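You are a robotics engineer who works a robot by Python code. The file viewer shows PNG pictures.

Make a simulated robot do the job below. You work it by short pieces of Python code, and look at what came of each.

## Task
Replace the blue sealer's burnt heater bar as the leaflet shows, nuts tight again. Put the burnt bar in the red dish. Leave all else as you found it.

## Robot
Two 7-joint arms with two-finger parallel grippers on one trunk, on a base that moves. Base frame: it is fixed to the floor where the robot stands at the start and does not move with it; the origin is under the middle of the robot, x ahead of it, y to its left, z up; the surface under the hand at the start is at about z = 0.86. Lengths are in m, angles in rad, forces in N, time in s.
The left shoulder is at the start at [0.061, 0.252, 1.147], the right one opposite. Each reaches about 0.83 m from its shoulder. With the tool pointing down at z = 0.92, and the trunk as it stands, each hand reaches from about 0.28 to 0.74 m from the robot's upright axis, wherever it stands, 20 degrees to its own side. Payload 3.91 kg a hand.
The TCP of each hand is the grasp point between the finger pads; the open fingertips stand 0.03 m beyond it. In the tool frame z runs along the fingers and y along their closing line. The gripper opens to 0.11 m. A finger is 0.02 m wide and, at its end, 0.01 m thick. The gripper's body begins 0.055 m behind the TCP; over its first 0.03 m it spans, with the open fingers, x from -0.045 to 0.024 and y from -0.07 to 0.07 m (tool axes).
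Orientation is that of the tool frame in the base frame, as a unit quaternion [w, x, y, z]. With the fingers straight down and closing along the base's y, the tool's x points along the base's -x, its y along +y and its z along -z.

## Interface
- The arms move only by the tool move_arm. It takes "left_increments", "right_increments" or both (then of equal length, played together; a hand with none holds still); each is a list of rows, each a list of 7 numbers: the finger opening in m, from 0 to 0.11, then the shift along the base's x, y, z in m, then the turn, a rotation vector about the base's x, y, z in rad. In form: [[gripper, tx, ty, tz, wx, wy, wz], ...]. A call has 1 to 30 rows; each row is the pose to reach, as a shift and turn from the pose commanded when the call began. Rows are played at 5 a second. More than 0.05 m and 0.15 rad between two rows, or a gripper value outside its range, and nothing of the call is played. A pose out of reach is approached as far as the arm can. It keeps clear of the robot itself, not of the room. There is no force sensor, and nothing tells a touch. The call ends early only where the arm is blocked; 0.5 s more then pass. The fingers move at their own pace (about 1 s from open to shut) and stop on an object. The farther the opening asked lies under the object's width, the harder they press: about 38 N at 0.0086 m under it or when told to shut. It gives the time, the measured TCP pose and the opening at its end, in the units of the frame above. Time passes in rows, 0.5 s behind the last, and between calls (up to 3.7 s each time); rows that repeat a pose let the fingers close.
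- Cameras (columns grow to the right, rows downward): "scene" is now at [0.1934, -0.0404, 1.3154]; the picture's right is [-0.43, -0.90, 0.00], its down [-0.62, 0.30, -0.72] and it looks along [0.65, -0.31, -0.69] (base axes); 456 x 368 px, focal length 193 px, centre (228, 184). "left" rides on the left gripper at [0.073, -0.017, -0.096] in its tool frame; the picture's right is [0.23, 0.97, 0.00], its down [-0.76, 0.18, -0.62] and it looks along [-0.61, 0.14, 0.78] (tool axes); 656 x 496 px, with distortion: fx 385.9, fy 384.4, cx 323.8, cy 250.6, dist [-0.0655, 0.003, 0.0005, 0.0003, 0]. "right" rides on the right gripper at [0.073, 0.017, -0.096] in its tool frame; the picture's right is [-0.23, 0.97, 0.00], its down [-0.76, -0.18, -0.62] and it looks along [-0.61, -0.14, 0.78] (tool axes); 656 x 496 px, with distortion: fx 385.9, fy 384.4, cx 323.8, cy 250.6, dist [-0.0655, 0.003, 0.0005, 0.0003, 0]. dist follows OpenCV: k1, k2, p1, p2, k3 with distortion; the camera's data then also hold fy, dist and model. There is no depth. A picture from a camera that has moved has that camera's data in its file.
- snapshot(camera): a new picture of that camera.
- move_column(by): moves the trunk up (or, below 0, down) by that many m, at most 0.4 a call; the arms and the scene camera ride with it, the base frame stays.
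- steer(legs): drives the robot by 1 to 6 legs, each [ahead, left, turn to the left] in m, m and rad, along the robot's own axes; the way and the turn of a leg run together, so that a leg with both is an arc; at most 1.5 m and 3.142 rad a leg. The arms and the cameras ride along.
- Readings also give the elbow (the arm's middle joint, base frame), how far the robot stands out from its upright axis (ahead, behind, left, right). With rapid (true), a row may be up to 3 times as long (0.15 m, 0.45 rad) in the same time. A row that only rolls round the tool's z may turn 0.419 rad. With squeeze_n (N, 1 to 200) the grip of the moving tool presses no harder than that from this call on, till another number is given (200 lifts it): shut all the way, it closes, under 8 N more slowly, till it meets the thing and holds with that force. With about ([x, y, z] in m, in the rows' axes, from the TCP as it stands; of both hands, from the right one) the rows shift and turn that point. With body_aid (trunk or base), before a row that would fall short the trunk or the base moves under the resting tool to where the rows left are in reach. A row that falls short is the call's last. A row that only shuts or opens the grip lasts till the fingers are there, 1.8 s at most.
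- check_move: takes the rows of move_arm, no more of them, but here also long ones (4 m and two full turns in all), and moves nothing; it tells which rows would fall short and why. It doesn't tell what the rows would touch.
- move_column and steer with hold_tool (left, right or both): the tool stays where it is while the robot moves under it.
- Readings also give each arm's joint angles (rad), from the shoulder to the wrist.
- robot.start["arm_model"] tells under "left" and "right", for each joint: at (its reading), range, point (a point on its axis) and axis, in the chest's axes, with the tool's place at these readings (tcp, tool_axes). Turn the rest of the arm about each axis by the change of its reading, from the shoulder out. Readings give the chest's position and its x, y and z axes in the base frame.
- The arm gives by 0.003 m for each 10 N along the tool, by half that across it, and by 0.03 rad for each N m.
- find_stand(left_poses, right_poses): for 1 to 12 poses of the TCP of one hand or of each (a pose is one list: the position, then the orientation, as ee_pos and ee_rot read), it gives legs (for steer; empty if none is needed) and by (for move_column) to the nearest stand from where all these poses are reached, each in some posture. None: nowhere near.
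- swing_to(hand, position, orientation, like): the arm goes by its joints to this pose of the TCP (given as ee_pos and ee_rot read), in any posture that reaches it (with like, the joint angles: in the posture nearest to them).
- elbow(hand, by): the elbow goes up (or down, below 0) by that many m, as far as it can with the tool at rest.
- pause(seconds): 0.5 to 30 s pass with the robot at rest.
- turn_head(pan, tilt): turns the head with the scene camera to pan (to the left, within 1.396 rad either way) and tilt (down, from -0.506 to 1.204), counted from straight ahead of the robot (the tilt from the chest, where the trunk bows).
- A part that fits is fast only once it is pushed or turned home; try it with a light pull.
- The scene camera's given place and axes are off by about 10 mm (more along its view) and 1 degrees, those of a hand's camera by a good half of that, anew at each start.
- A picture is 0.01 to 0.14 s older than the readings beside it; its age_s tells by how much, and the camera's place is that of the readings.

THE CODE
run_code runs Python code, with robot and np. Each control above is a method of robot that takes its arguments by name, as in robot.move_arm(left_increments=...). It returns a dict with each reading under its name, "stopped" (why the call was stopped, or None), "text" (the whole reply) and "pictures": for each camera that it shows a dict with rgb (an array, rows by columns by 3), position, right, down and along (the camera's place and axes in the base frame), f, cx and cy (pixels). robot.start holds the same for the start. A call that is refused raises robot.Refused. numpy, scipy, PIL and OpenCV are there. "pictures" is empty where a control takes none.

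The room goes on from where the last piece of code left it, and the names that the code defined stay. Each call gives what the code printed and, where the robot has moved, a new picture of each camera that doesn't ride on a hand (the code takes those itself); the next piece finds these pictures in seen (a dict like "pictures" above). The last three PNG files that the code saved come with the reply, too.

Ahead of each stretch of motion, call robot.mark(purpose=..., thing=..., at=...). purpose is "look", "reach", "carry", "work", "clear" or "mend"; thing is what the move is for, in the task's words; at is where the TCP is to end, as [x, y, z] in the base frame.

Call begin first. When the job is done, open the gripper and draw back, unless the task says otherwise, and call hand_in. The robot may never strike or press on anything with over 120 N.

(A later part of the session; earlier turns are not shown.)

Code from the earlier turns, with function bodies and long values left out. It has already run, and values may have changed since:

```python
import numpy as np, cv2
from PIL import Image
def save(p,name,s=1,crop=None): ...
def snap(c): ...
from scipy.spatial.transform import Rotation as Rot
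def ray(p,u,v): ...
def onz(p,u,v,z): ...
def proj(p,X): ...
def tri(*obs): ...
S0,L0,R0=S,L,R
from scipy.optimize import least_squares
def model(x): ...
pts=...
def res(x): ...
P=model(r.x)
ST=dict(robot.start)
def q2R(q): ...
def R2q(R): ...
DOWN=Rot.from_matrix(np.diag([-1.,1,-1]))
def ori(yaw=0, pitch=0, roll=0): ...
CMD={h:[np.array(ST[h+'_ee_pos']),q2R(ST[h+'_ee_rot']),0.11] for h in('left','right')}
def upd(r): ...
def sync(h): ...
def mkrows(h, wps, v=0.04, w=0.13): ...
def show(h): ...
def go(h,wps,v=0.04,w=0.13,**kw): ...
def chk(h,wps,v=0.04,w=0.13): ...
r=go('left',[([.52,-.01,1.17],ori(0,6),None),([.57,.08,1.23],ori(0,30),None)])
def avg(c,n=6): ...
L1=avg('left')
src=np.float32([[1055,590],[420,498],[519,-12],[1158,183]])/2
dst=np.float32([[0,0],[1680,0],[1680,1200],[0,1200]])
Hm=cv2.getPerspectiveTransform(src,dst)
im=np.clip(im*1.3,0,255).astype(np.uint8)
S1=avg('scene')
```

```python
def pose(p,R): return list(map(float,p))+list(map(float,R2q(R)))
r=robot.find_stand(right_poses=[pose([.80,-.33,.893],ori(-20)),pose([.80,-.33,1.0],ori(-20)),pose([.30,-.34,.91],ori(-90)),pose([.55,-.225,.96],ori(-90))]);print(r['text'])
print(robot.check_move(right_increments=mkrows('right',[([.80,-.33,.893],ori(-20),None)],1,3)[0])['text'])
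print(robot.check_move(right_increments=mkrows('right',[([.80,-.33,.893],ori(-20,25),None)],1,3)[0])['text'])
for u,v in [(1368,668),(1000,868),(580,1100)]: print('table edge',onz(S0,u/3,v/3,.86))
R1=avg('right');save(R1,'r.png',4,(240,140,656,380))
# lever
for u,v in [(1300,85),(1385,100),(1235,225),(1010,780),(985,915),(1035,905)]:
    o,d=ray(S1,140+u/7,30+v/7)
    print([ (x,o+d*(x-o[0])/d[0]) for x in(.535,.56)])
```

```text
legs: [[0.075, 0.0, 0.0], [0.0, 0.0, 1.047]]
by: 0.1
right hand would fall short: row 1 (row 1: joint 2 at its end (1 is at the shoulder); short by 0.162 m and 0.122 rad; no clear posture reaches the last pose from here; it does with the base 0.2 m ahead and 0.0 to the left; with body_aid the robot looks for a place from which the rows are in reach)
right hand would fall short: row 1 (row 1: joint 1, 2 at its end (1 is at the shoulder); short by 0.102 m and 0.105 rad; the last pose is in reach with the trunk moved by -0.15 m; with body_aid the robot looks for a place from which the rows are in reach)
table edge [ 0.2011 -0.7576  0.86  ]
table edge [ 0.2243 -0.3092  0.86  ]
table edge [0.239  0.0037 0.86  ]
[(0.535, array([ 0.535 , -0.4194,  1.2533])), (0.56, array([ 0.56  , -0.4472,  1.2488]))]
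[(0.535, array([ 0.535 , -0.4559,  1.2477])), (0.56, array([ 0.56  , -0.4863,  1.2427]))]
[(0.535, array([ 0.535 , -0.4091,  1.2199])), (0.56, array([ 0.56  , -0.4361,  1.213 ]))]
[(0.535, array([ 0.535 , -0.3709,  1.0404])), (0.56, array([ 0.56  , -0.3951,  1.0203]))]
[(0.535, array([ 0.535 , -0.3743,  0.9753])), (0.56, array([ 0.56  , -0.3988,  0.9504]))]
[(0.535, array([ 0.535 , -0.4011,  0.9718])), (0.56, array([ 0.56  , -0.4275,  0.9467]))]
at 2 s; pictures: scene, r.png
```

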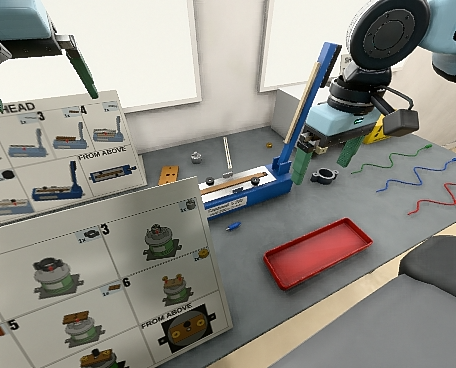

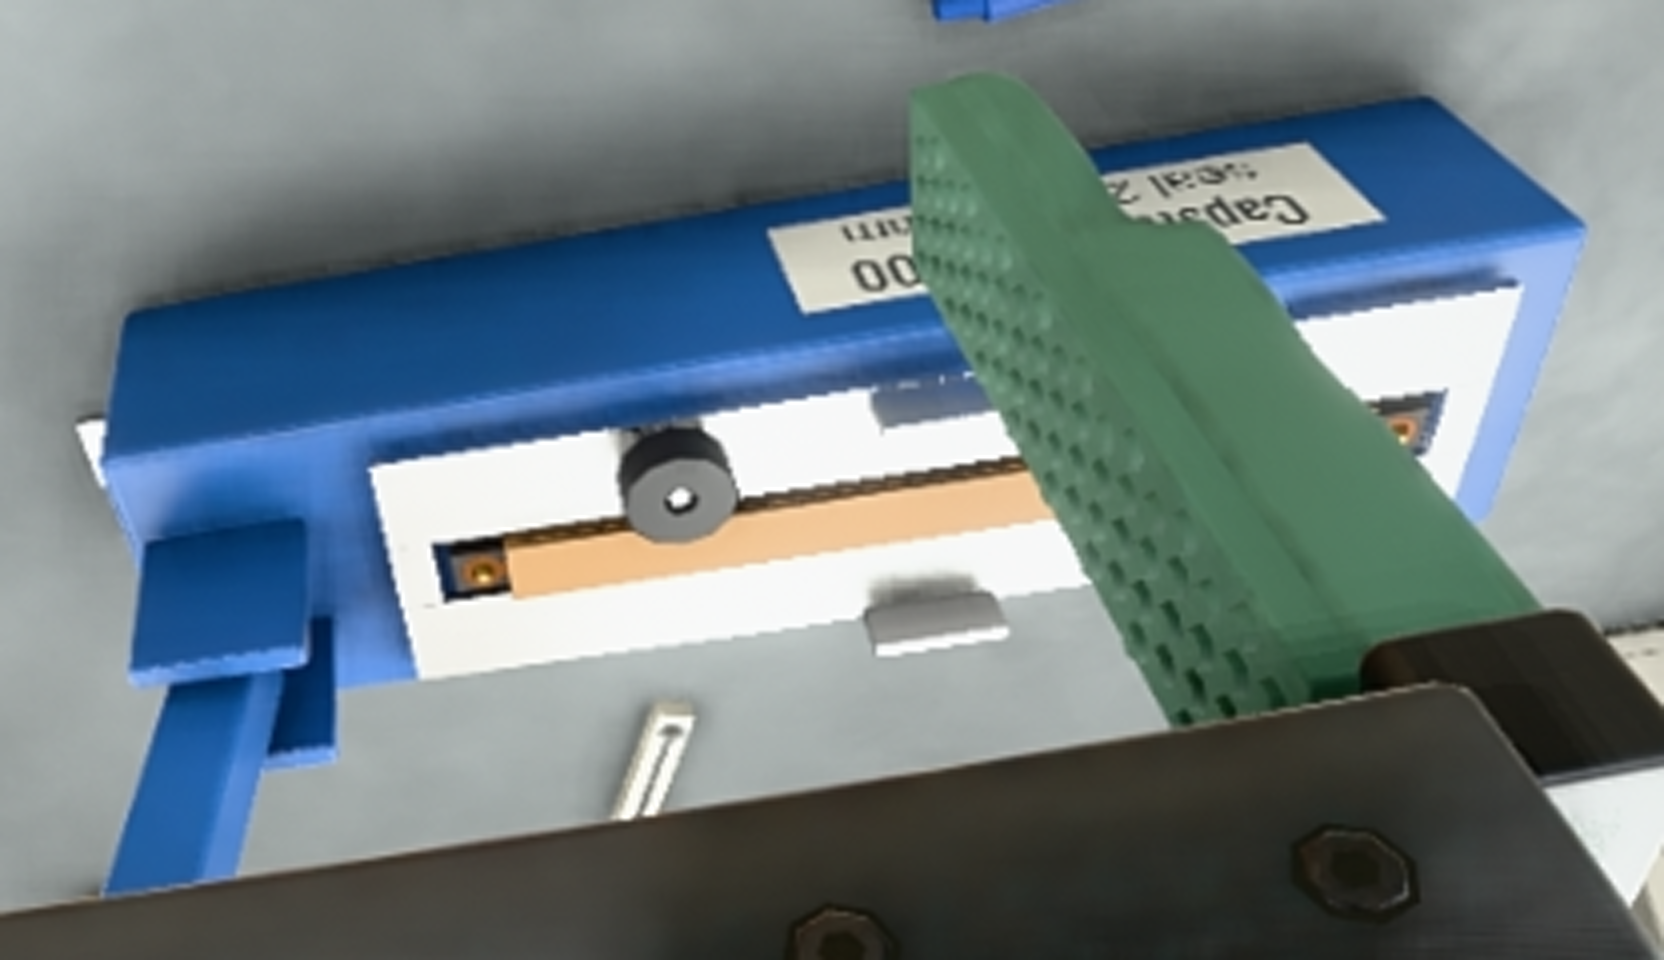

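```python
AM=robot.start['arm_model']
def fk(h,q,chest=None):
    m=AM[h];Rm=np.eye(3);t=np.zeros(3);pts=[];axs=[]
    for i in range(7):
        p=np.array(m['point'][i]);a=np.array(m['axis'][i]);a=a/np.linalg.norm(a)
        pts.append(Rm@p+t);axs.append(Rm@a)
        Ri=Rot.from_rotvec(a*(q[i]-m['at'][i])).as_matrix()
        t=Rm@(p-Ri@p)+t;Rm=Rm@Ri
    tcp=Rm@np.array(m['tcp'])+t;T=Rm@np.array(m['tool_axes']).T
    cp,C=chest if chest else (np.array(ST['chest position']),np.array(ST['chest axes']).T)
    return cp+C@tcp,C@T,np.array([cp+C@p for p in pts]),np.array([C@a for a in axs])
print(fk('right',ST['right_joint angles'])[:3]);print(fk('left',ST['left_joint angles'])[:2])
def chest_at(x,y,th):
    Rz=Rot.from_euler('z',th,degrees=True).as_matrix()
    return np.array([x,y,0])+Rz@np.array(robot.start['chest position']),Rz@np.array(robot.start['chest axes']).T
def ik(h,p,R,sw,chest=None,q0=None):
    # sw: swivel deg (0 = elbow straight up, 90 = outward)
    rg=np.array(AM[h]['range']);q0=np.array(ST[h+'_joint angles']) if q0 is None else q0
    def f(q):
        t,T,pts,_=fk(h,q,chest)
        s,e,w=pts[1],pts[3],pts[5];u=(w-s)/np.linalg.norm(w-s)
        up=np.array([0,0,1.])-u*u[2];up/=np.linalg.norm(up);out=np.cross(u,up)*(1 if h=='right' else -1)
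        d=(e-s);a=np.arctan2(d@out,d@up)
        return np.r_[(t-p)*10,Rot.from_matrix(T@R.as_matrix().T).as_rotvec(),0.05*(a-np.radians(sw))]
    r=least_squares(f,np.clip(q0,rg[:,0]+.03,rg[:,1]-.03),bounds=(rg[:,0]+.02,rg[:,1]-.02),max_nfev=80)
    return r.x,np.linalg.norm(r.fun[:3])/10,np.degrees(r.fun[6]/.05)+sw,fk(h,r.x,chest)[2]
LEV=(np.array([.54,-.375,.96]),np.array([.535,-.43,1.255]))
def segd(a,b,c,d):
    t=np.linspace(0,1,40)[:,None];A=a+(b-a)*t;B=c+(d-c)*t
    return np.min(np.linalg.norm(A[:,None]-B[None],axis=2))
keys={'nut1':([.526,-.284,.97],ori(0)),'frame':([.553,-.225,.96],ori(-95)),'set':([.41,-.3,.89],ori(-95)),'dish':([.305,-.34,.9],ori(-90)),'newend':([.747,-.308,.892],ori(-20)),'newmid':([.8,-.33,.892],ori(-20))}
for stand in [(0,0,0),(0,0,25),(.03,0,30),(.1,0,0)]:
    print(stand);ch=chest_at(*stand)
    for k,(p,Rr) in keys.items():
        q,e,sw,pts=ik('right',np.array(p),Rr,60,ch)
        print('  ',k,np.round(q,2),'err %.3f sw %.0f lever %.3f'%(e,sw,segd(pts[3],pts[5],*LEV)),pts[3])
# table map
def ortho(p,z,x0,x1,y0,y1,res):
    xs=np.arange(x1,x0,-res);ys=np.arange(y1,y0,-res)
    X=np.stack(np.broadcast_arrays(xs[:,None],ys[None],z),-1)-p['position']
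    cz=X@p['along'];x=X@p['right']/cz;y=X@p['down']/cz
    if 'dist' in p:
        k1,k2,p1,p2,k3=p['dist'];r2=x*x+y*y;f=1+k1*r2+k2*r2*r2
        x,y=x*f+2*p1*x*y+p2*(r2+2*x*x),y*f+p1*(r2+2*y*y)+2*p2*x*y
        x=np.where((r2>3)|(cz<=0),99,x)
    return cv2.remap(p['rgb'],(p['cx']+p['f']*x).astype('f4'),(p['cy']+p.get('fy',p['f'])*y).astype('f4'),cv2.INTER_CUBIC)
def orthog(p,z,x0,x1,y0,y1,res,step,name):
    im=ortho(p,z,x0,x1,y0,y1,res).copy()
    for x in np.arange(np.ceil(x0/step)*step,x1,step):
        v=int(round((x1-x)/res));cv2.line(im,(0,v),(25,v),(255,255,0),1);cv2.putText(im,'%.3f'%x,(27,v+4),0,.45,(255,255,0),1)
        for y in np.arange(np.ceil(y0/step)*step,y1,step):
            u=int(round((y1-y)/res));cv2.drawMarker(im,(u,v),(255,0,255),0,7,1)
    for y in np.arange(np.ceil(y0/step)*step,y1,step):
        u=int(round((y1-y)/res));cv2.putText(im,'%.3f'%y,(u-25,14),0,.45,(255,255,0),1)
    Image.fromarray(im).save(name)
orthog(S1,.86,.15,1.05,-1.0,.15,.0008,.1,'map.png')
```

```text
(array([ 0.3798, -0.3231,  1.1008]), array([[-0.9999,  0.0023,  0.0026],
       [ 0.0023,  1.    ,  0.0002],
       [-0.0026,  0.0002, -1.    ]]), array([[ 0.0607, -0.1825,  1.1483],
       [ 0.0607, -0.2525,  1.1483],
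       [ 0.0774, -0.3353,  1.2017],
       [ 0.1448, -0.5199,  1.3301],
       [ 0.2334, -0.4679,  1.3282],
       [ 0.3793, -0.3232,  1.2908],
       [ 0.3794, -0.3232,  1.2358]]))
(array([0.5689, 0.0807, 1.2329]), array([[-0.8701,  0.0025,  0.493 ],
       [ 0.0024,  1.    , -0.0009],
       [-0.493 ,  0.0004, -0.8701]]))
(0, 0, 0)
   nut1 [-0.58  2.4   0.83  1.71  1.94 -1.19  0.75] err 0.000 sw 60 lever 0.111 [ 0.2954 -0.4601  1.265 ]
   frame [-0.72  2.55  0.96  1.58  1.92 -1.22  2.48] err 0.000 sw 62 lever 0.133 [ 0.3334 -0.4192  1.2465]
   set [-0.56  2.2   0.64  2.15  1.61 -1.02  2.7 ] err 0.000 sw 60 lever 0.160 [ 0.2519 -0.511   1.2404]
   dish [-0.08  1.99  0.12  2.48  1.46 -1.02  2.65] err 0.000 sw 60 lever 0.240 [ 0.1566 -0.5548  1.2545]
   newend [-1.13  2.55  1.3   0.98  1.67 -0.91  0.74] err 0.029 sw 76 lever 0.034 [ 0.3522 -0.4156  1.1372]
   newmid [-1.13  2.55  1.24  0.91  1.69 -0.69  0.69] err 0.049 sw 73 lever 0.018 [ 0.3519 -0.4161  1.1355]
(0, 0, 25)
   nut1 [ 0.48  2.02 -0.31  2.09  1.85 -1.12  0.81] err 0.000 sw 60 lever 0.107 [ 0.3126 -0.4684  1.2854]
   frame [ 0.05  2.03  0.13  2.02  1.85 -1.12  2.6 ] err 0.000 sw 60 lever 0.118 [ 0.3657 -0.4352  1.2764]
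   set [ 1.01  1.98 -1.07  2.45  1.43 -1.01  2.71] err 0.000 sw 60 lever 0.160 [ 0.2556 -0.5087  1.2469]
   dish [ 1.46  2.28 -1.6   2.49  1.68 -1.05  2.13] err 0.012 sw 60 lever 0.194 [ 0.1289 -0.5199  1.2504]
   newend [-0.91  2.15  0.87  0.94  1.99 -1.23  0.62] err 0.000 sw 60 lever 0.063 [ 0.4564 -0.3595  1.1721]
   newmid [-1.13  2.42  0.74  0.27  2.39 -1.32  0.25] err 0.003 sw 42 lever 0.115 [ 0.4869 -0.2765  1.1233]
(0.03, 0, 30)
   nut1 [ 0.91  2.1  -0.76  2.25  1.82 -1.1   0.83] err 0.000 sw 60 lever 0.107 [ 0.3181 -0.4697  1.2923]
   frame [ 0.5   2.02 -0.34  2.19  1.8  -1.1   2.66] err 0.000 sw 60 lever 0.111 [ 0.3794 -0.4418  1.2844]
   set [ 1.34  2.13 -1.46  2.49  1.5  -1.02  2.56] err 0.005 sw 60 lever 0.138 [ 0.2577 -0.5045  1.2459]
   dish [ 1.54  2.55 -1.82  2.49  1.76 -1.    1.84] err 0.016 sw 56 lever 0.194 [ 0.1124 -0.4878  1.2614]
   newend [-0.59  1.93  0.56  1.24  1.93 -1.16  0.74] err 0.000 sw 60 lever 0.041 [ 0.4714 -0.3904  1.1938]
   newmid [-0.93  2.05  0.87  0.82  2.01 -1.26  0.5 ] err 0.000 sw 60 lever 0.065 [ 0.5027 -0.3471  1.163 ]
(0.1, 0, 0)
   nut1 [-0.37  2.26  0.67  2.12  1.85 -1.12  0.96] err 0.000 sw 60 lever 0.096 [ 0.3421 -0.4971  1.2865]
   frame [-0.54  2.42  0.84  2.01  1.85 -1.12  2.73] err 0.000 sw 60 lever 0.099 [ 0.3927 -0.4566  1.2761]
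   set [-0.36  2.08  0.4   2.49  1.4  -1.01  2.93] err 0.000 sw 60 lever 0.157 [ 0.3053 -0.5374  1.247 ]
   dish [ 0.34  1.9  -0.39  2.49  1.77 -1.07  2.3 ] err 0.018 sw 60 lever 0.163 [ 0.1993 -0.571   1.2428]
   newend [-1.13  2.55  1.36  1.05  1.67 -1.33  0.8 ] err 0.002 sw 79 lever 0.020 [ 0.4525 -0.4153  1.1388]
   newmid [-1.13  2.55  1.33  0.95  1.68 -1.14  0.7 ] err 0.013 sw 78 lever 0.010 [ 0.4524 -0.4155  1.1381]
at 2 s; pictures: map.png
```

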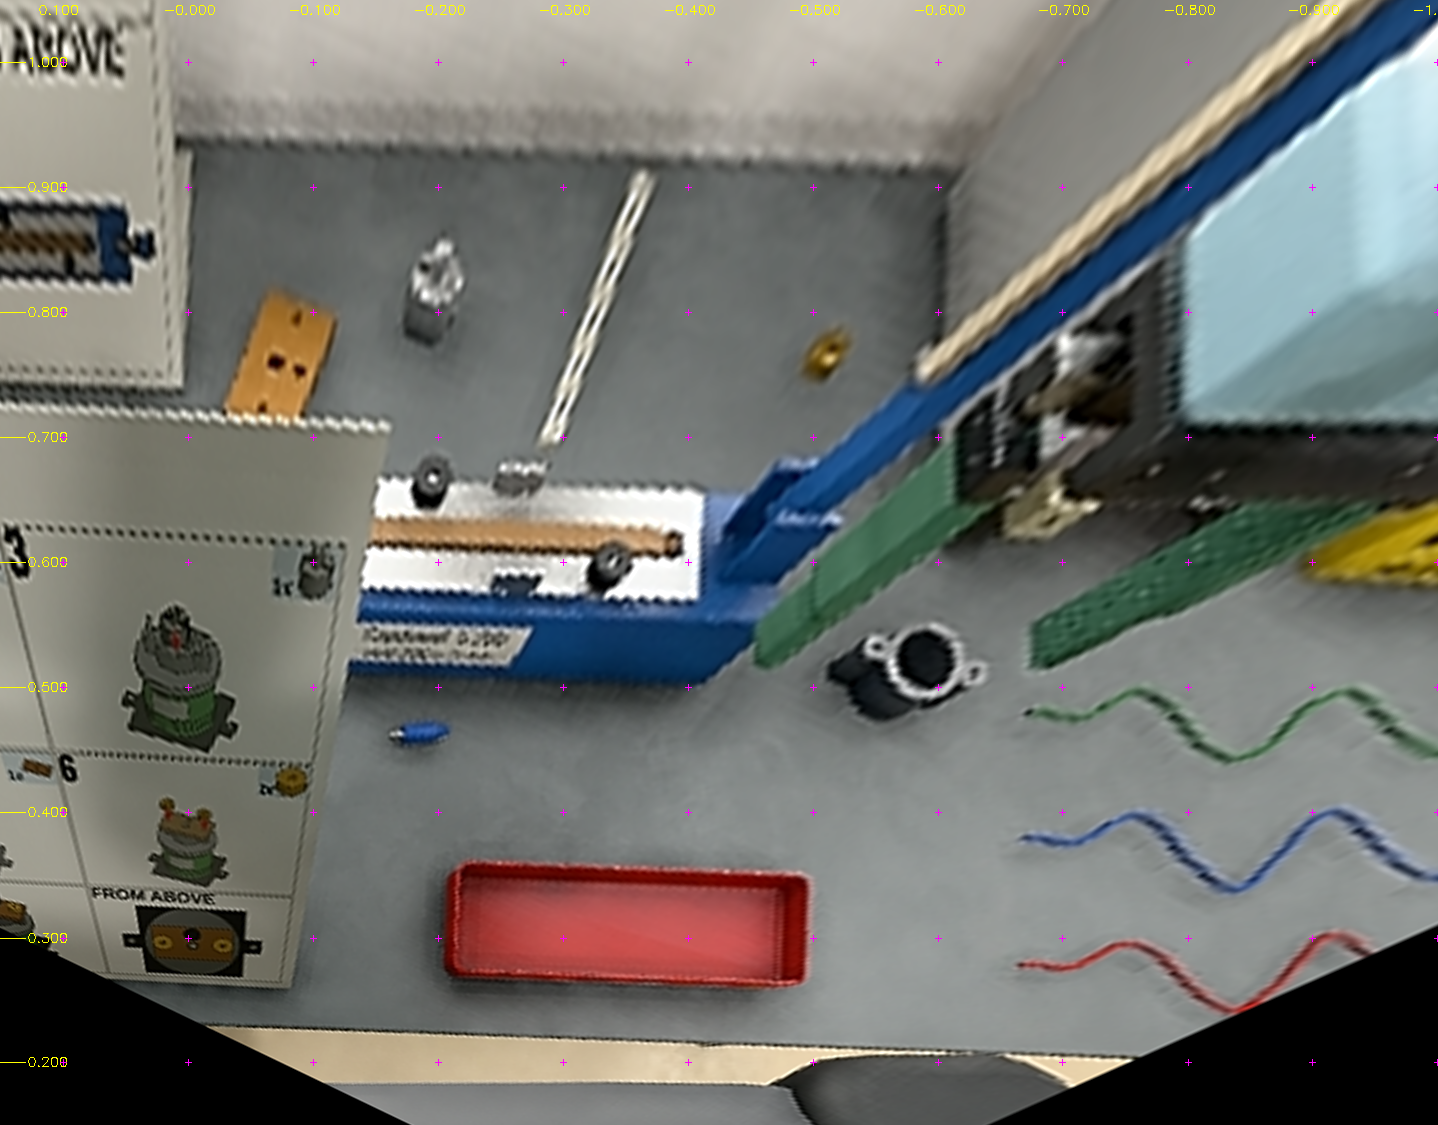

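```python
HIST=[]  # right-camera pictures with tool poses
def rsnap(tag,n=3):
    rs=[robot.snapshot(camera='right') for _ in range(n)]
    p=dict(rs[-1]['pictures']['right']);p['rgb']=np.mean([q['pictures']['right']['rgb'].astype(float) for q in rs],0).round().astype(np.uint8)
    p['tp']=np.array(ST['right_ee_pos']);p['tR']=q2R(ST['right_ee_rot']);p['open']=ST['right_opening'];p['tag']=tag
    HIST.append(p);return p
Ra=rsnap('start')
robot.mark(purpose='reach',thing='nuts of the sealer',at=[.381,-.322,1.099])
r=robot.steer(legs=[[0,0,0.47]],hold_tool='right');upd(r);print(r['text'])
sync('left');show('right')
r=robot.turn_head(pan=-1.15,tilt=.764);upd(r)
Rb=rsnap('turned');save(Rb,'r.png',2)
S2=avg('scene',3);save(S2,'s.png',3);print(S2['position'],S2['along'])
```

```text
clock: 4.3
left_ee_pos: [0.5395, 0.1994, 1.2312]
left_ee_rot: [0.254, -0.102, 0.962, 0.027]
left_opening: 0.1098
left_joint angles: [2.47, 0.358, -1.431, 1.478, 1.496, -1.679, 1.11]
left_elbow: [0.2703, 0.4042, 1.2883]
right_ee_pos: [0.3807, -0.3222, 1.0988]
right_ee_rot: [0.001, -0.002, 1.0, -0.001]
right_opening: 0.1101
right_joint angles: [0.723, 1.663, 0.211, 2.307, 1.972, -1.857, 1.0]
right_elbow: [0.2008, -0.5524, 1.1906]
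trunk travel left (down, up): [-0.41, 0.105]
robot x, y, heading: [-0.0015, 0.0019, 0.215]
stands out: [0.593, 0.287, 0.41, 0.655]
chest position: [0.042, 0.0081, 1.1547]
chest axes: [[0.88, 0.19, -0.4354], [-0.211, 0.9775, 0.0001], [0.4256, 0.0918, 0.9002]]
head pan, tilt: [-0.447, 0.764]
cut short: leg 1
right t 4.3 pos [0.3807, -0.3222, 1.0988] cmd [ 0.3806 -0.3218  1.0991] rot err [-0.002  0.002  0.004] open 0.1101 elbow [0.2008, -0.5524, 1.1906] q [0.723, 1.663, 0.211, 2.307, 1.972, -1.857, 1.0] stopped None
[ 0.1622 -0.052   1.3151] [ 0.427  -0.5818 -0.6923]
at 6 s; pictures: scene, r.png, s.png
```

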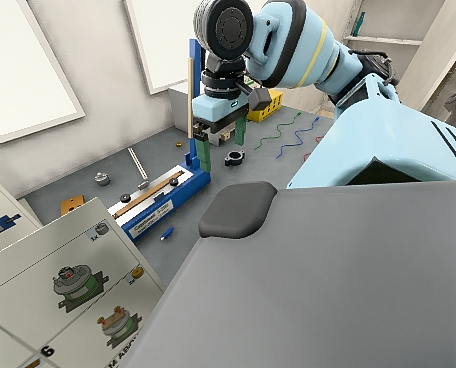

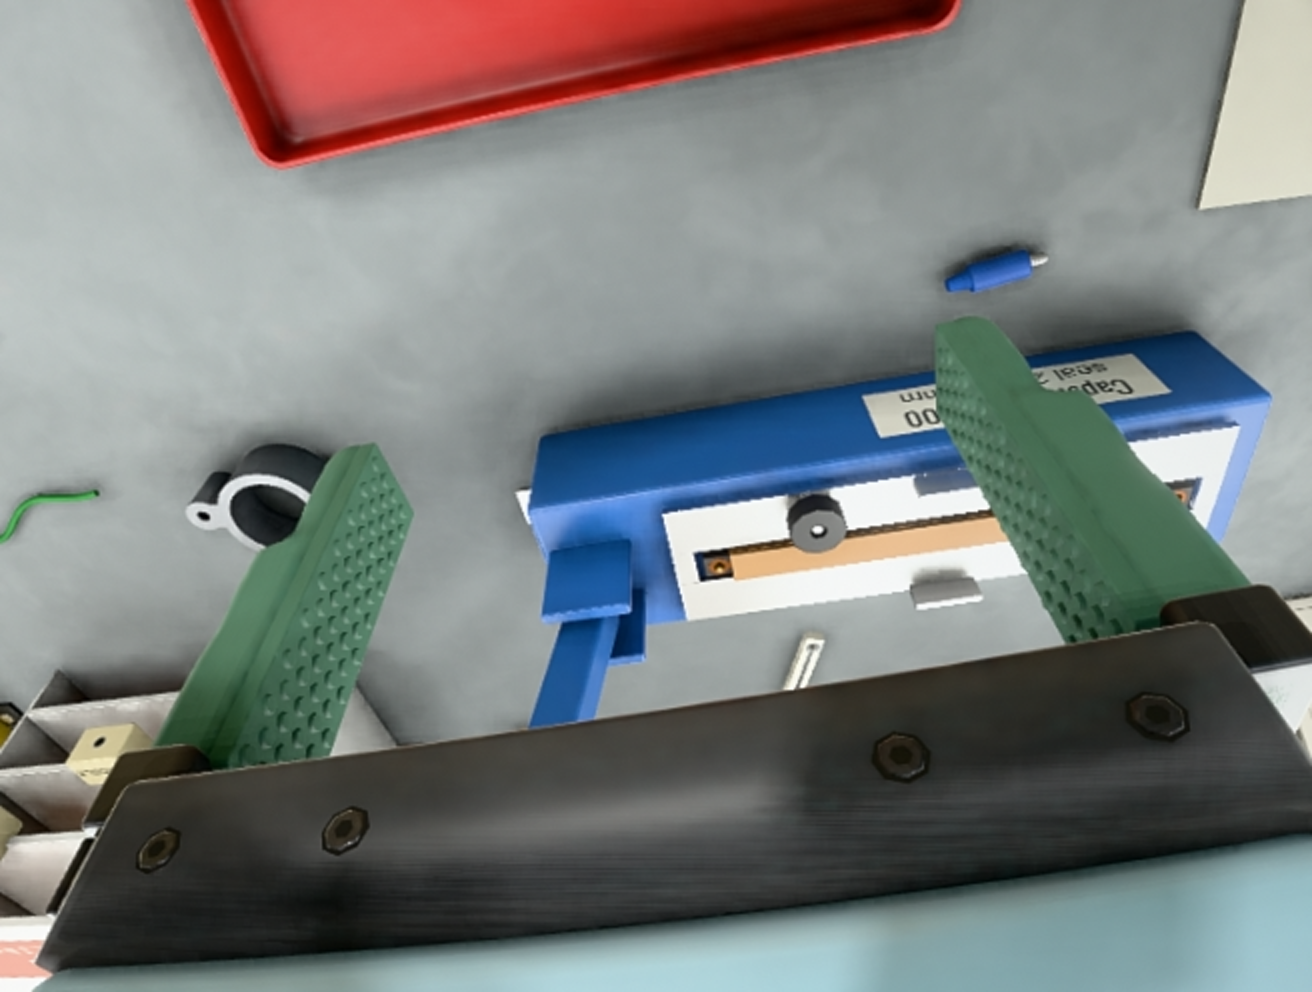

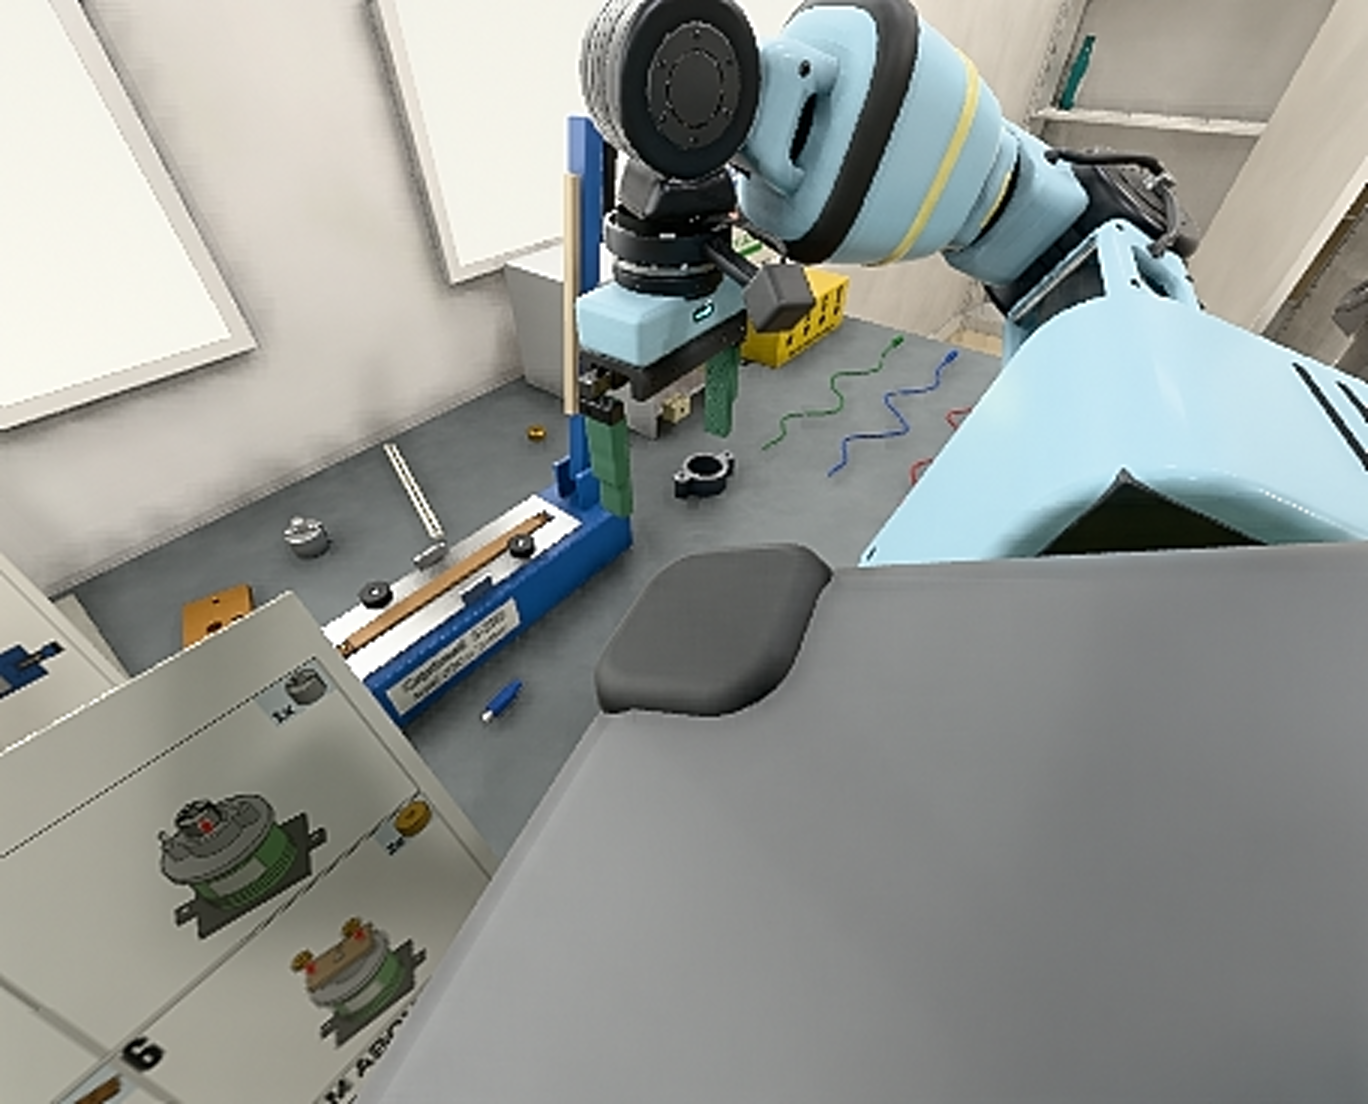

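```python
def clear():
    t,T,pts,_=fk('right',ST['right_joint angles'])
    s,e,w=pts[1],pts[3],pts[5];u=(w-s)/np.linalg.norm(w-s)
    up=np.array([0,0,1.])-u*u[2];up/=np.linalg.norm(up);out=np.cross(u,up)
    print('forearm-lever axis dist %.3f'%segd(pts[4],pts[5],*LEV),'swivel %.0f'%np.degrees(np.arctan2((e-s)@out,(e-s)@up)),'shoulder',s)
robot.mark(purpose='reach',thing='near nut',at=[.485,-.25,1.07])
go('right',[([.485,-.25,1.07],ori(-40),.09)],v=.03);clear()
Rc=rsnap('app1');save(Rc,'r.png',2)
```

```text
right t 7.5 pos [0.484, -0.2487, 1.0688] cmd [ 0.485 -0.25   1.07 ] rot err [-0.0007 -0.0019  0.0047] open 0.09 elbow [0.2684, -0.4575, 1.3371] q [0.07, 2.25, 0.408, 2.037, 2.117, -1.257, 1.553] stopped None
forearm-lever axis dist 0.161 swivel 58 shoulder [ 0.113  -0.2341  1.146 ]
at 7 s; pictures: scene, r.png
```

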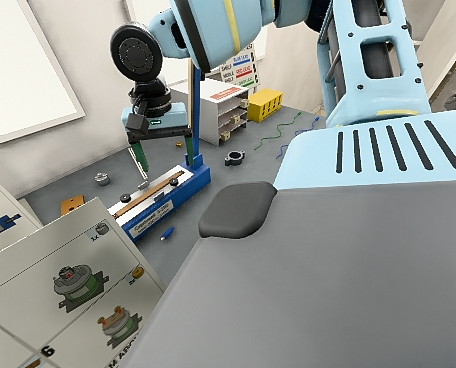

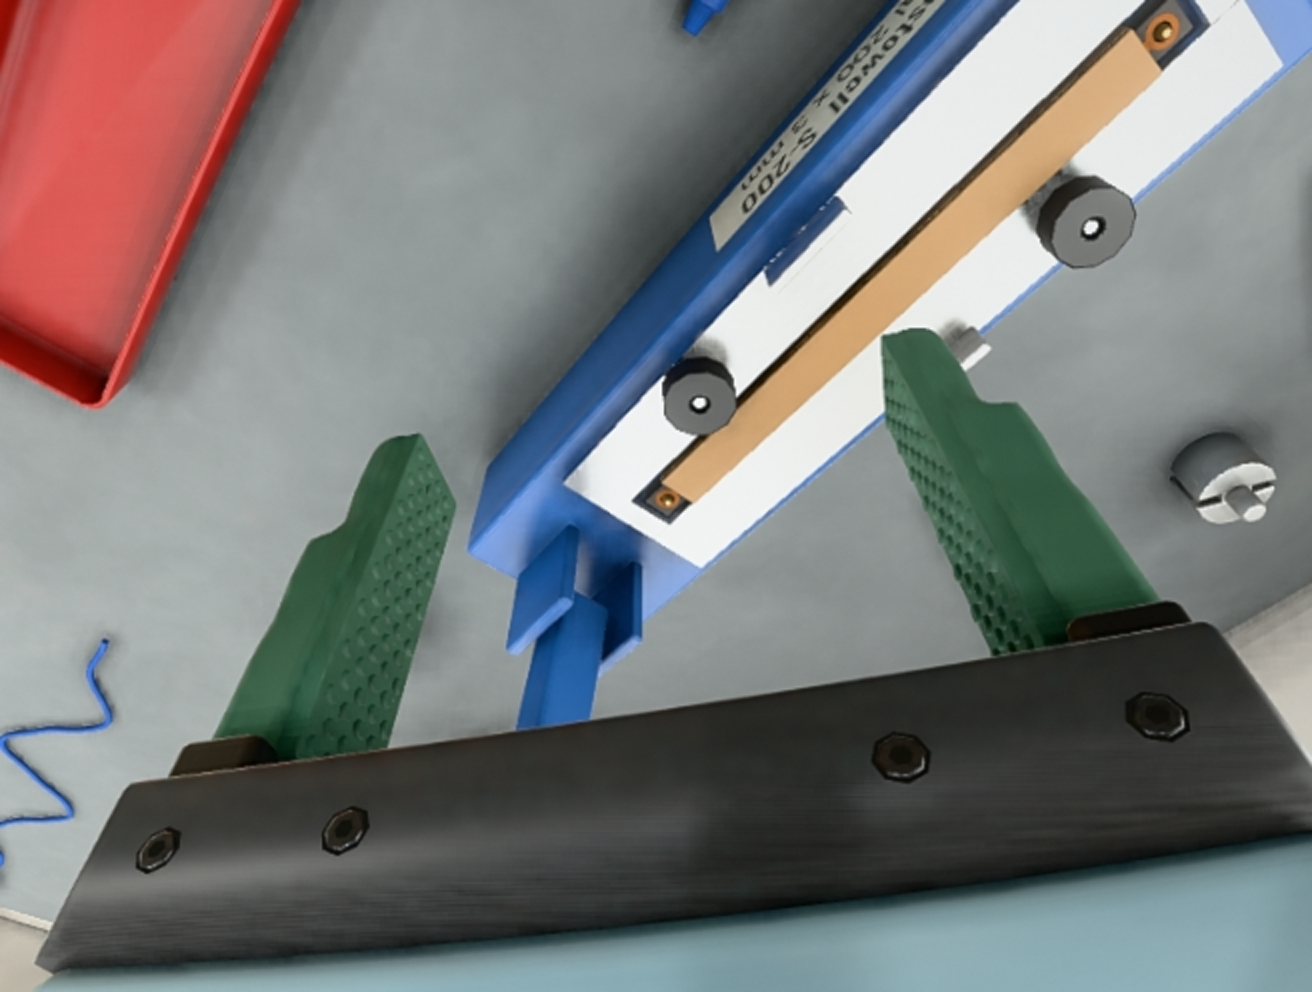

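```python
r=robot.steer(legs=[[0,0,0.255]],hold_tool='right');upd(r);print(r['text'])
sync('left');clear()
Rd=rsnap('app1b');save(Rd,'r.png',2)
```

```text
clock: 10.0
left_ee_pos: [0.4732, 0.3278, 1.2315]
left_ee_rot: [0.247, -0.223, 0.941, 0.059]
left_opening: 0.1098
left_joint angles: [2.468, 0.36, -1.431, 1.478, 1.496, -1.679, 1.11]
left_elbow: [0.1612, 0.4606, 1.2878]
right_ee_pos: [0.4823, -0.2492, 1.0695]
right_ee_rot: [-0.001, 0.338, 0.941, 0.0]
right_opening: 0.09
right_joint angles: [0.885, 1.976, -0.278, 2.22, 1.976, -1.496, 1.648]
right_elbow: [0.287, -0.4848, 1.2724]
trunk travel left (down, up): [-0.41, 0.105]
robot x, y, heading: [0.001, 0.0, 0.469]
stands out: [0.593, 0.287, 0.411, 0.639]
chest position: [0.0384, 0.0198, 1.1562]
chest axes: [[0.8043, 0.4042, -0.4355], [-0.4491, 0.8935, -0.0001], [0.3891, 0.1956, 0.9002]]
head pan, tilt: [-1.15, 0.764]
forearm-lever axis dist 0.147 swivel 77 shoulder [ 0.1677 -0.1973  1.1475]
at 10 s; pictures: scene, r.png
```

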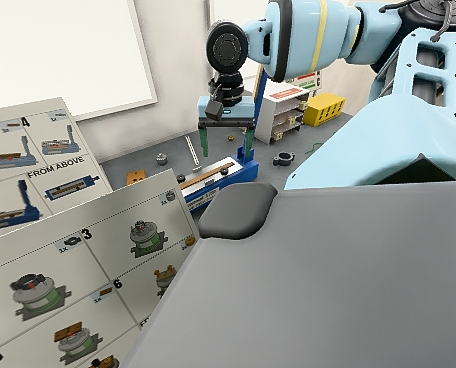

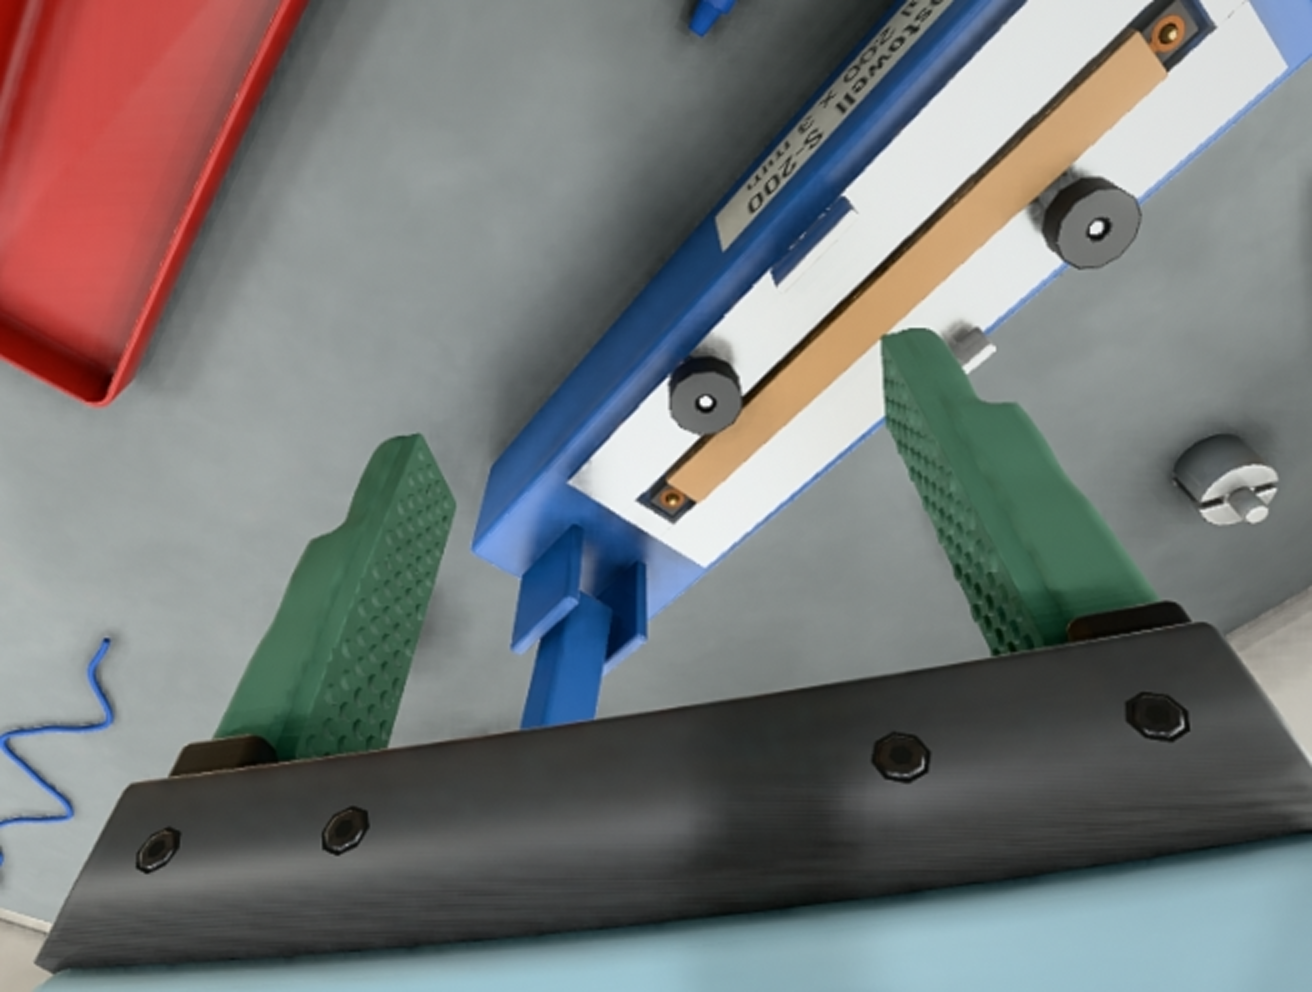

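```python
def mount(p):
    Rt=p['tR'].as_matrix();C=np.array([p['right'],p['down'],p['along']]).T
    return Rt.T@(p['position']-p['tp']),Rt.T@C
for p in HIST: 
    t,C=mount(p);print(t,Rot.from_matrix(C).as_rotvec())
t0=np.mean([mount(p)[0] for p in HIST],0);C0=Rot.from_matrix([mount(p)[1] for p in HIST]).mean()
def toolcam(p,t=None,C=None):
    t=t0 if t is None else t;C=(C0 if C is None else C).as_matrix()
    q=dict(p);q.update(position=t,right=C[:,0],down=C[:,1],along=C[:,2]);return q
tc=toolcam(Rd)
for u,v in [(127,786),(1213,623),(38,964)]: print('rail',onz(tc,u/2,v/2,-.055))
for u,v in [(419,434),(456,500),(883,335),(885,420)]: print('tip',onz(tc,u/2,v/2,.03))
for u,v in [(376,444),(413,513),(936,326),(937,402)]: print('tip .11',onz(tc,u/2,v/2,.03))
F={'nut1':[(817,530),(705,401)],'pinR':[(719,567),(672,498)],'pinL':[(1182,496),(1169,34)],'fr1':[(663,513),(568,484)],'fr2':[(686,620),(705,566)],'cheek':[(629,613),(578,598)],'cheek2':[(542,620),(514,654)],'dish':[(280,165),(100,403)]}
for k,(a,b) in F.items(): print(k,tri((Rb,a[0]/2,a[1]/2),(Rd,b[0]/2,b[1]/2)))
print('nut2',onz(Rd,1097/2,228/2,.945))
S3=avg('scene',3);save(S3,'s.png',6,(150,0,350,220))
```

```text
[ 0.0732  0.0156 -0.0959] [-0.4759 -0.6042  1.7246]
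[ 0.0731  0.0174 -0.0944] [-0.4808 -0.6022  1.725 ]
[ 0.0732  0.0171 -0.0951] [-0.4775 -0.6033  1.723 ]
[ 0.072   0.0157 -0.0961] [-0.479  -0.6043  1.7258]
rail [ 0.0177 -0.0504 -0.055 ]
rail [ 0.0191  0.0503 -0.055 ]
rail [-0.0237 -0.0995 -0.055 ]
tip [ 0.0022 -0.0461  0.03  ]
tip [-0.015  -0.0452  0.03  ]
tip [0.0031 0.0432 0.03  ]
tip [-0.0153  0.0428  0.03  ]
tip .11 [ 0.002  -0.0554  0.03  ]
tip .11 [-0.0162 -0.0555  0.03  ]
tip .11 [0.0028 0.0526 0.03  ]
tip .11 [-0.0134  0.0527  0.03  ]
nut1 (array([ 0.5295, -0.283 ,  0.95  ]), [0.0009, 0.0009])
pinR (array([ 0.5513, -0.3273,  0.9396]), [0.0008, 0.0008])
pinL (array([ 0.5579, -0.1244,  0.9383]), [0.0027, 0.0027])
fr1 (array([ 0.517 , -0.3462,  0.9373]), [0.0015, 0.0015])
fr2 (array([ 0.5857, -0.349 ,  0.9365]), [0.0005, 0.0005])
cheek (array([ 0.5374, -0.365 ,  0.9716]), [0.0001, 0.0001])
cheek2 (array([ 0.5328, -0.4017,  0.9737]), [0.0011, 0.0011])
dish (array([ 0.3521, -0.4548,  0.8992]), [0.0012, 0.0012])
nut2 [ 0.5855 -0.1704  0.945 ]
at 10 s; pictures: s.png
```

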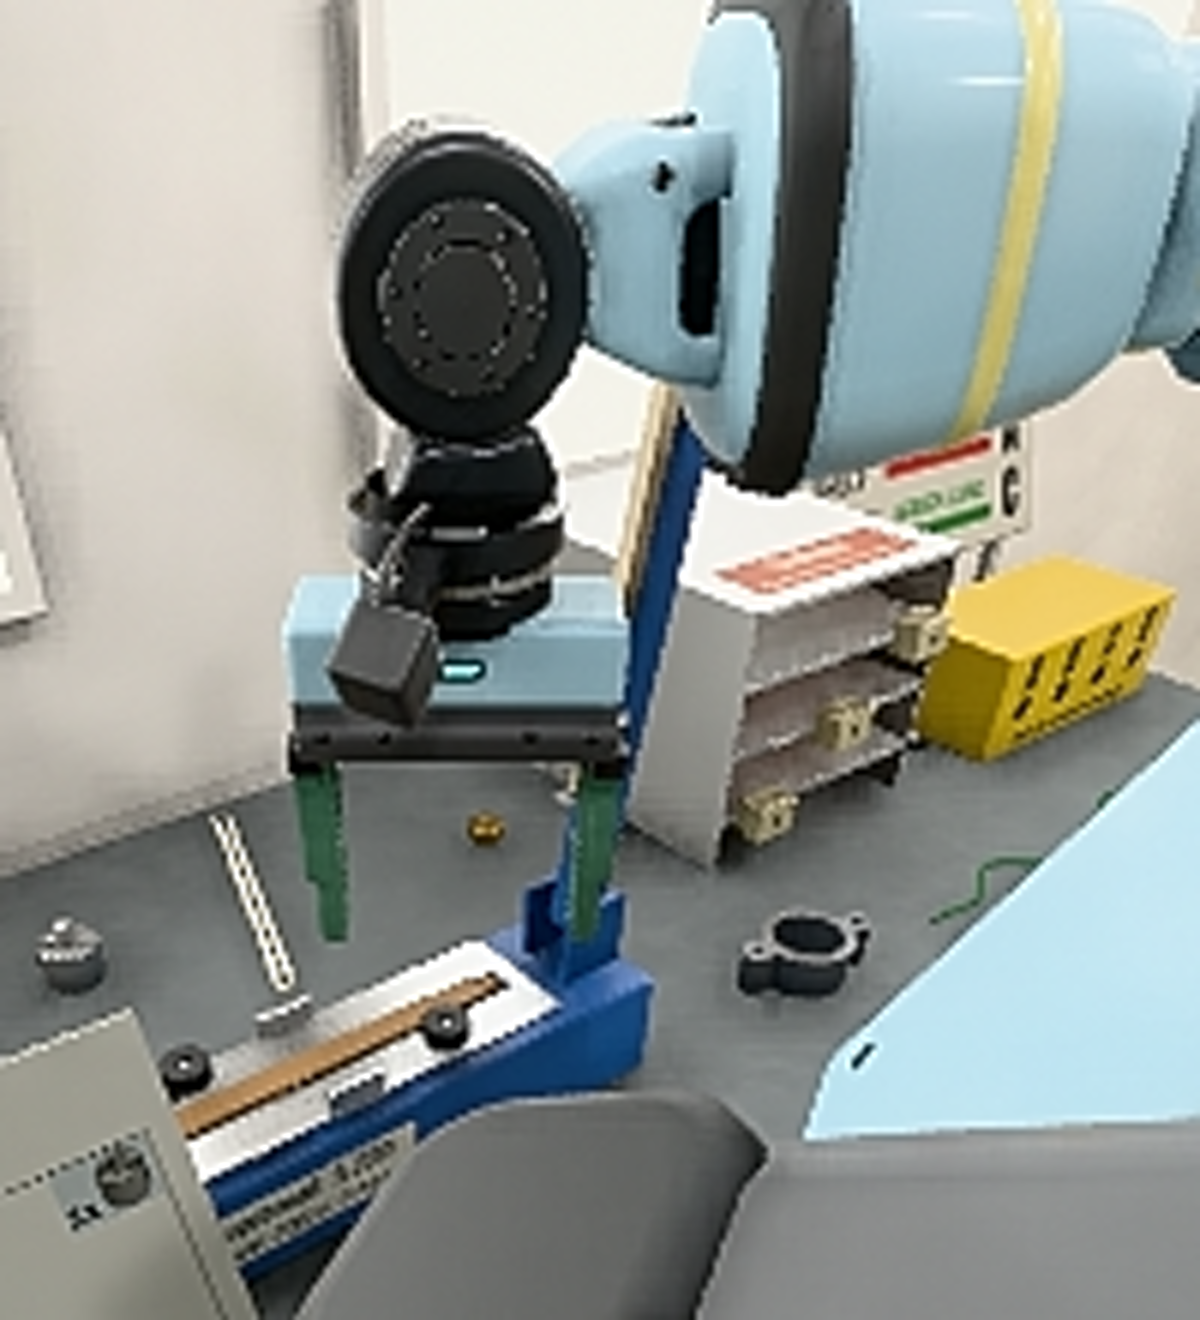

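```python
def rsnap(tag,n=3):
    rs=[robot.snapshot(camera='right') for _ in range(n)]
    p=dict(rs[-1]['pictures']['right']);p['rgb']=np.mean([q['pictures']['right']['rgb'].astype(float) for q in rs],0).round().astype(np.uint8)
    if 'right_ee_pos' in rs[-1]: upd(rs[-1])
    p['tp']=np.array(ST['right_ee_pos']);p['tR']=q2R(ST['right_ee_rot']);p['open']=ST['right_opening'];p['tag']=tag
    p['cp'],p['cR']=CMD['right'][0].copy(),CMD['right'][1]
    HIST.append(p);return p
print(robot.snapshot(camera='right')['text'])
robot.mark(purpose='reach',thing='near nut',at=[.527,-.278,1.03])
go('right',[([.527,-.278,1.03],ori(-105),.06)],v=.03);clear()
Re=rsnap('app2');save(Re,'r.png',2);show('right');print(mount(Re)[0])
```

```text
taken
right t 12.2 pos [0.525, -0.2798, 1.0292] cmd [ 0.527 -0.278  1.03 ] rot err [0.0032 0.0024 0.0108] open 0.0599 elbow [0.294, -0.4688, 1.2973] q [0.702, 2.059, -0.358, 2.089, 1.962, -1.285, 2.601] stopped None
forearm-lever axis dist 0.112 swivel 65 shoulder [ 0.1676 -0.1975  1.1475]
right t 12.2 pos [0.525, -0.2798, 1.0292] cmd [ 0.527 -0.278  1.03 ] rot err [0.0032 0.0024 0.0108] open 0.0599 elbow [0.294, -0.4688, 1.2973] q [0.702, 2.059, -0.358, 2.089, 1.962, -1.285, 2.601] stopped None
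[ 0.0726  0.0161 -0.0963]
at 12 s; pictures: scene, r.png
```

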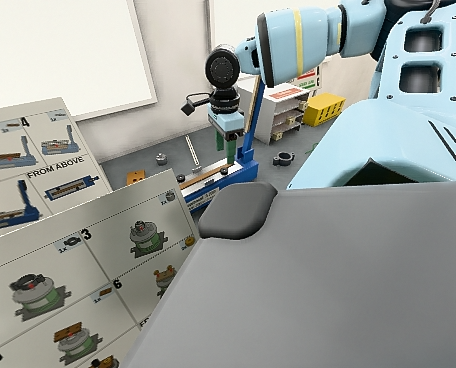

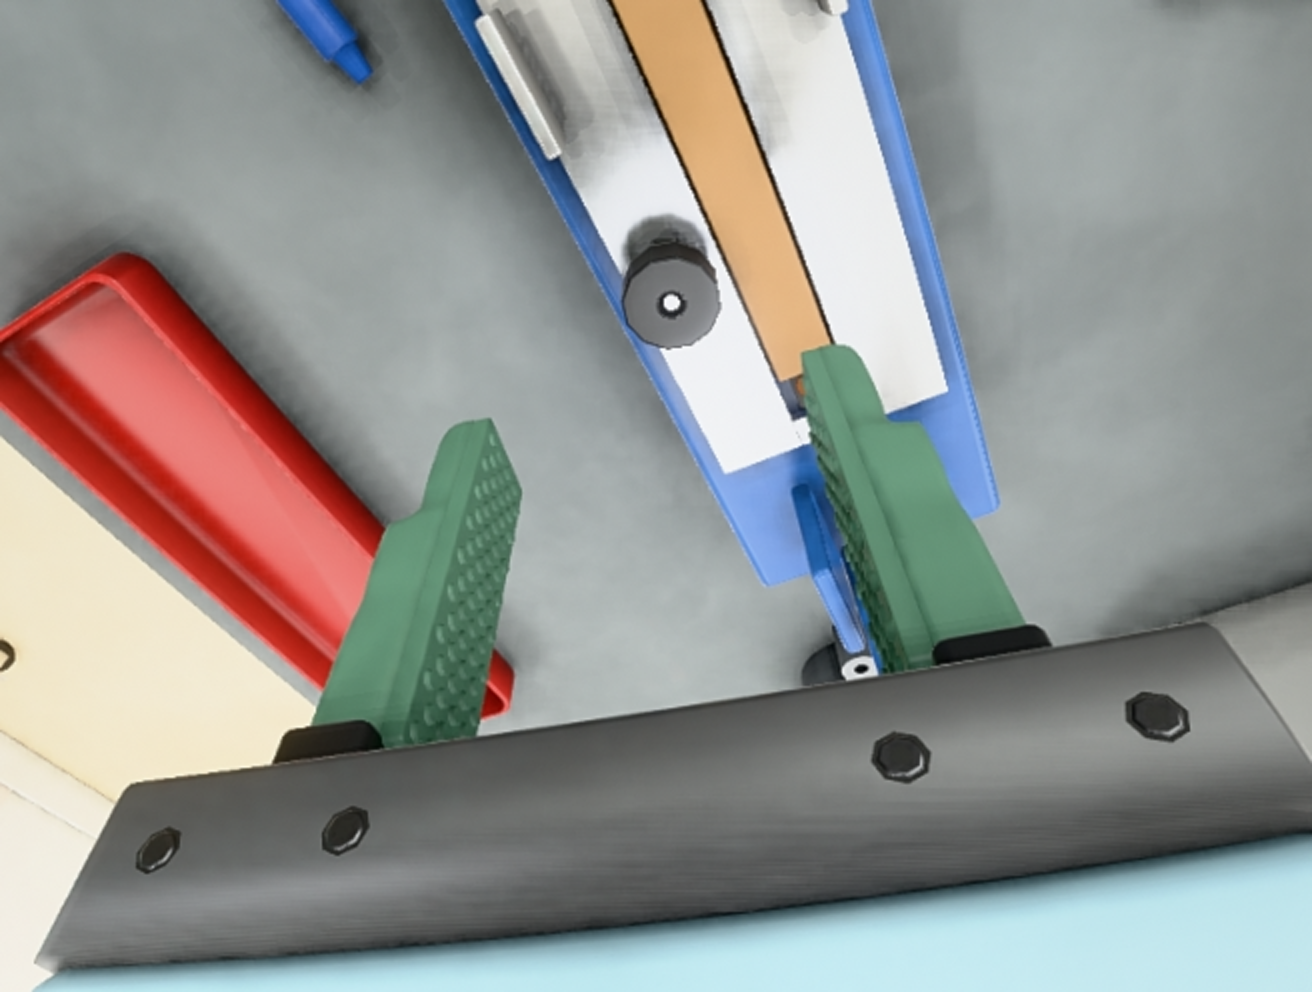

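```python
def blob(p,u,v,rad=5,bright=True):
    g=p['rgb'].astype(float).mean(2)
    for _ in range(3):
        u0,v0=int(round(u)),int(round(v));w=g[v0-rad:v0+rad+1,u0-rad:u0+rad+1]
        if not bright: w=-w
        yy,xx=np.mgrid[-rad:rad+1,-rad:rad+1]
        w=np.clip(w-(w.max()+np.median(w))/2,0,None)*(xx**2+yy**2<=rad*rad)
        u,v=u0+(w*xx).sum()/w.sum(),v0+(w*yy).sum()/w.sum()
    return u,v
def px(u,v,s=2,o=(0,0)): return ((u+.5)/s-.5+o[0],(v+.5)/s-.5+o[1])
OBS=[]  # (picture, name, (u,v), sigma)
def add(p,d,s=2,o=(0,0),sig=.7):
    for k,(u,v) in d.items(): OBS.append((p,k,px(u,v,s,o),sig))
def addb(p,k,u,v,rad=5): 
    uv=blob(p,*px(u,v),rad);OBS.append((p,k,uv,.3));return uv
addb(Ra,'s1',821,529);addb(Rb,'s1',817,530);addb(Rc,'s1',699,402);addb(Rd,'s1',705,401);addb(Re,'s1',671,302,7)
addb(Rc,'s2',1092,227,7);addb(Rd,'s2',1097,228,7)
add(Ra,{'pinR':(722,567),'f1':(667,513),'f2':(689,620),'f3':(1243,421),'plug':(950,285)})
add(Rb,{'pinR':(719,567),'f1':(663,513),'f2':(686,620),'f3':(1239,424),'plug':(947,286)})
add(Rc,{'pinR':(667,499),'f1':(564,484),'f2':(700,567),'f4':(1283,63),'plug':(692,30)})
add(Rd,{'pinR':(672,498),'f1':(568,484),'f2':(705,566),'f4':(1288,65),'plug':(698,30)})
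add(Re,{'f1':(725,474),'f2':(947,391),'plug':(364,77)})
def montage(items,name,half=14,s=10,cols=6):
    tiles=[]
    for p,k,(u,v),*_ in items:
        M=np.array([[1/s,0,u-half+.5/s-.0],[0,1/s,v-half+.5/s]])
        t=cv2.warpAffine(p['rgb'],M,(2*half*s,2*half*s),flags=cv2.INTER_CUBIC|cv2.WARP_INVERSE_MAP).copy()
        cv2.drawMarker(t,(half*s,half*s),(255,0,255),0,12,1);cv2.putText(t,p.get('tag','')+' '+k,(3,14),0,.5,(255,0,0),1);tiles.append(t)
    while len(tiles)%cols: tiles.append(tiles[0]*0)
    Image.fromarray(np.vstack([np.hstack(tiles[i:i+cols]) for i in range(0,len(tiles),cols)])).save(name)
TIP=[(Rb,(-1,1),px(376,444)),(Rb,(-1,-1),px(413,513)),(Rb,(1,1),px(936,326)),(Rb,(1,-1),px(937,402)),
(Rd,(-1,1),px(419,434)),(Rd,(-1,-1),px(456,500)),(Rd,(1,1),px(883,335)),(Rd,(1,-1),px(885,420)),
(Re,(-1,1),px(490,418)),(Re,(-1,-1),px(522,490)),(Re,(1,1),px(803,351))]
montage([o for o in OBS if o[0] is not Ra and o[0] is not Rc]+[(p,str(k),uv) for p,k,uv in TIP],'m.png')
save(Re,'r.png',6,(220,0,480,270))
```

```text
at 12 s; pictures: m.png, r.png
```

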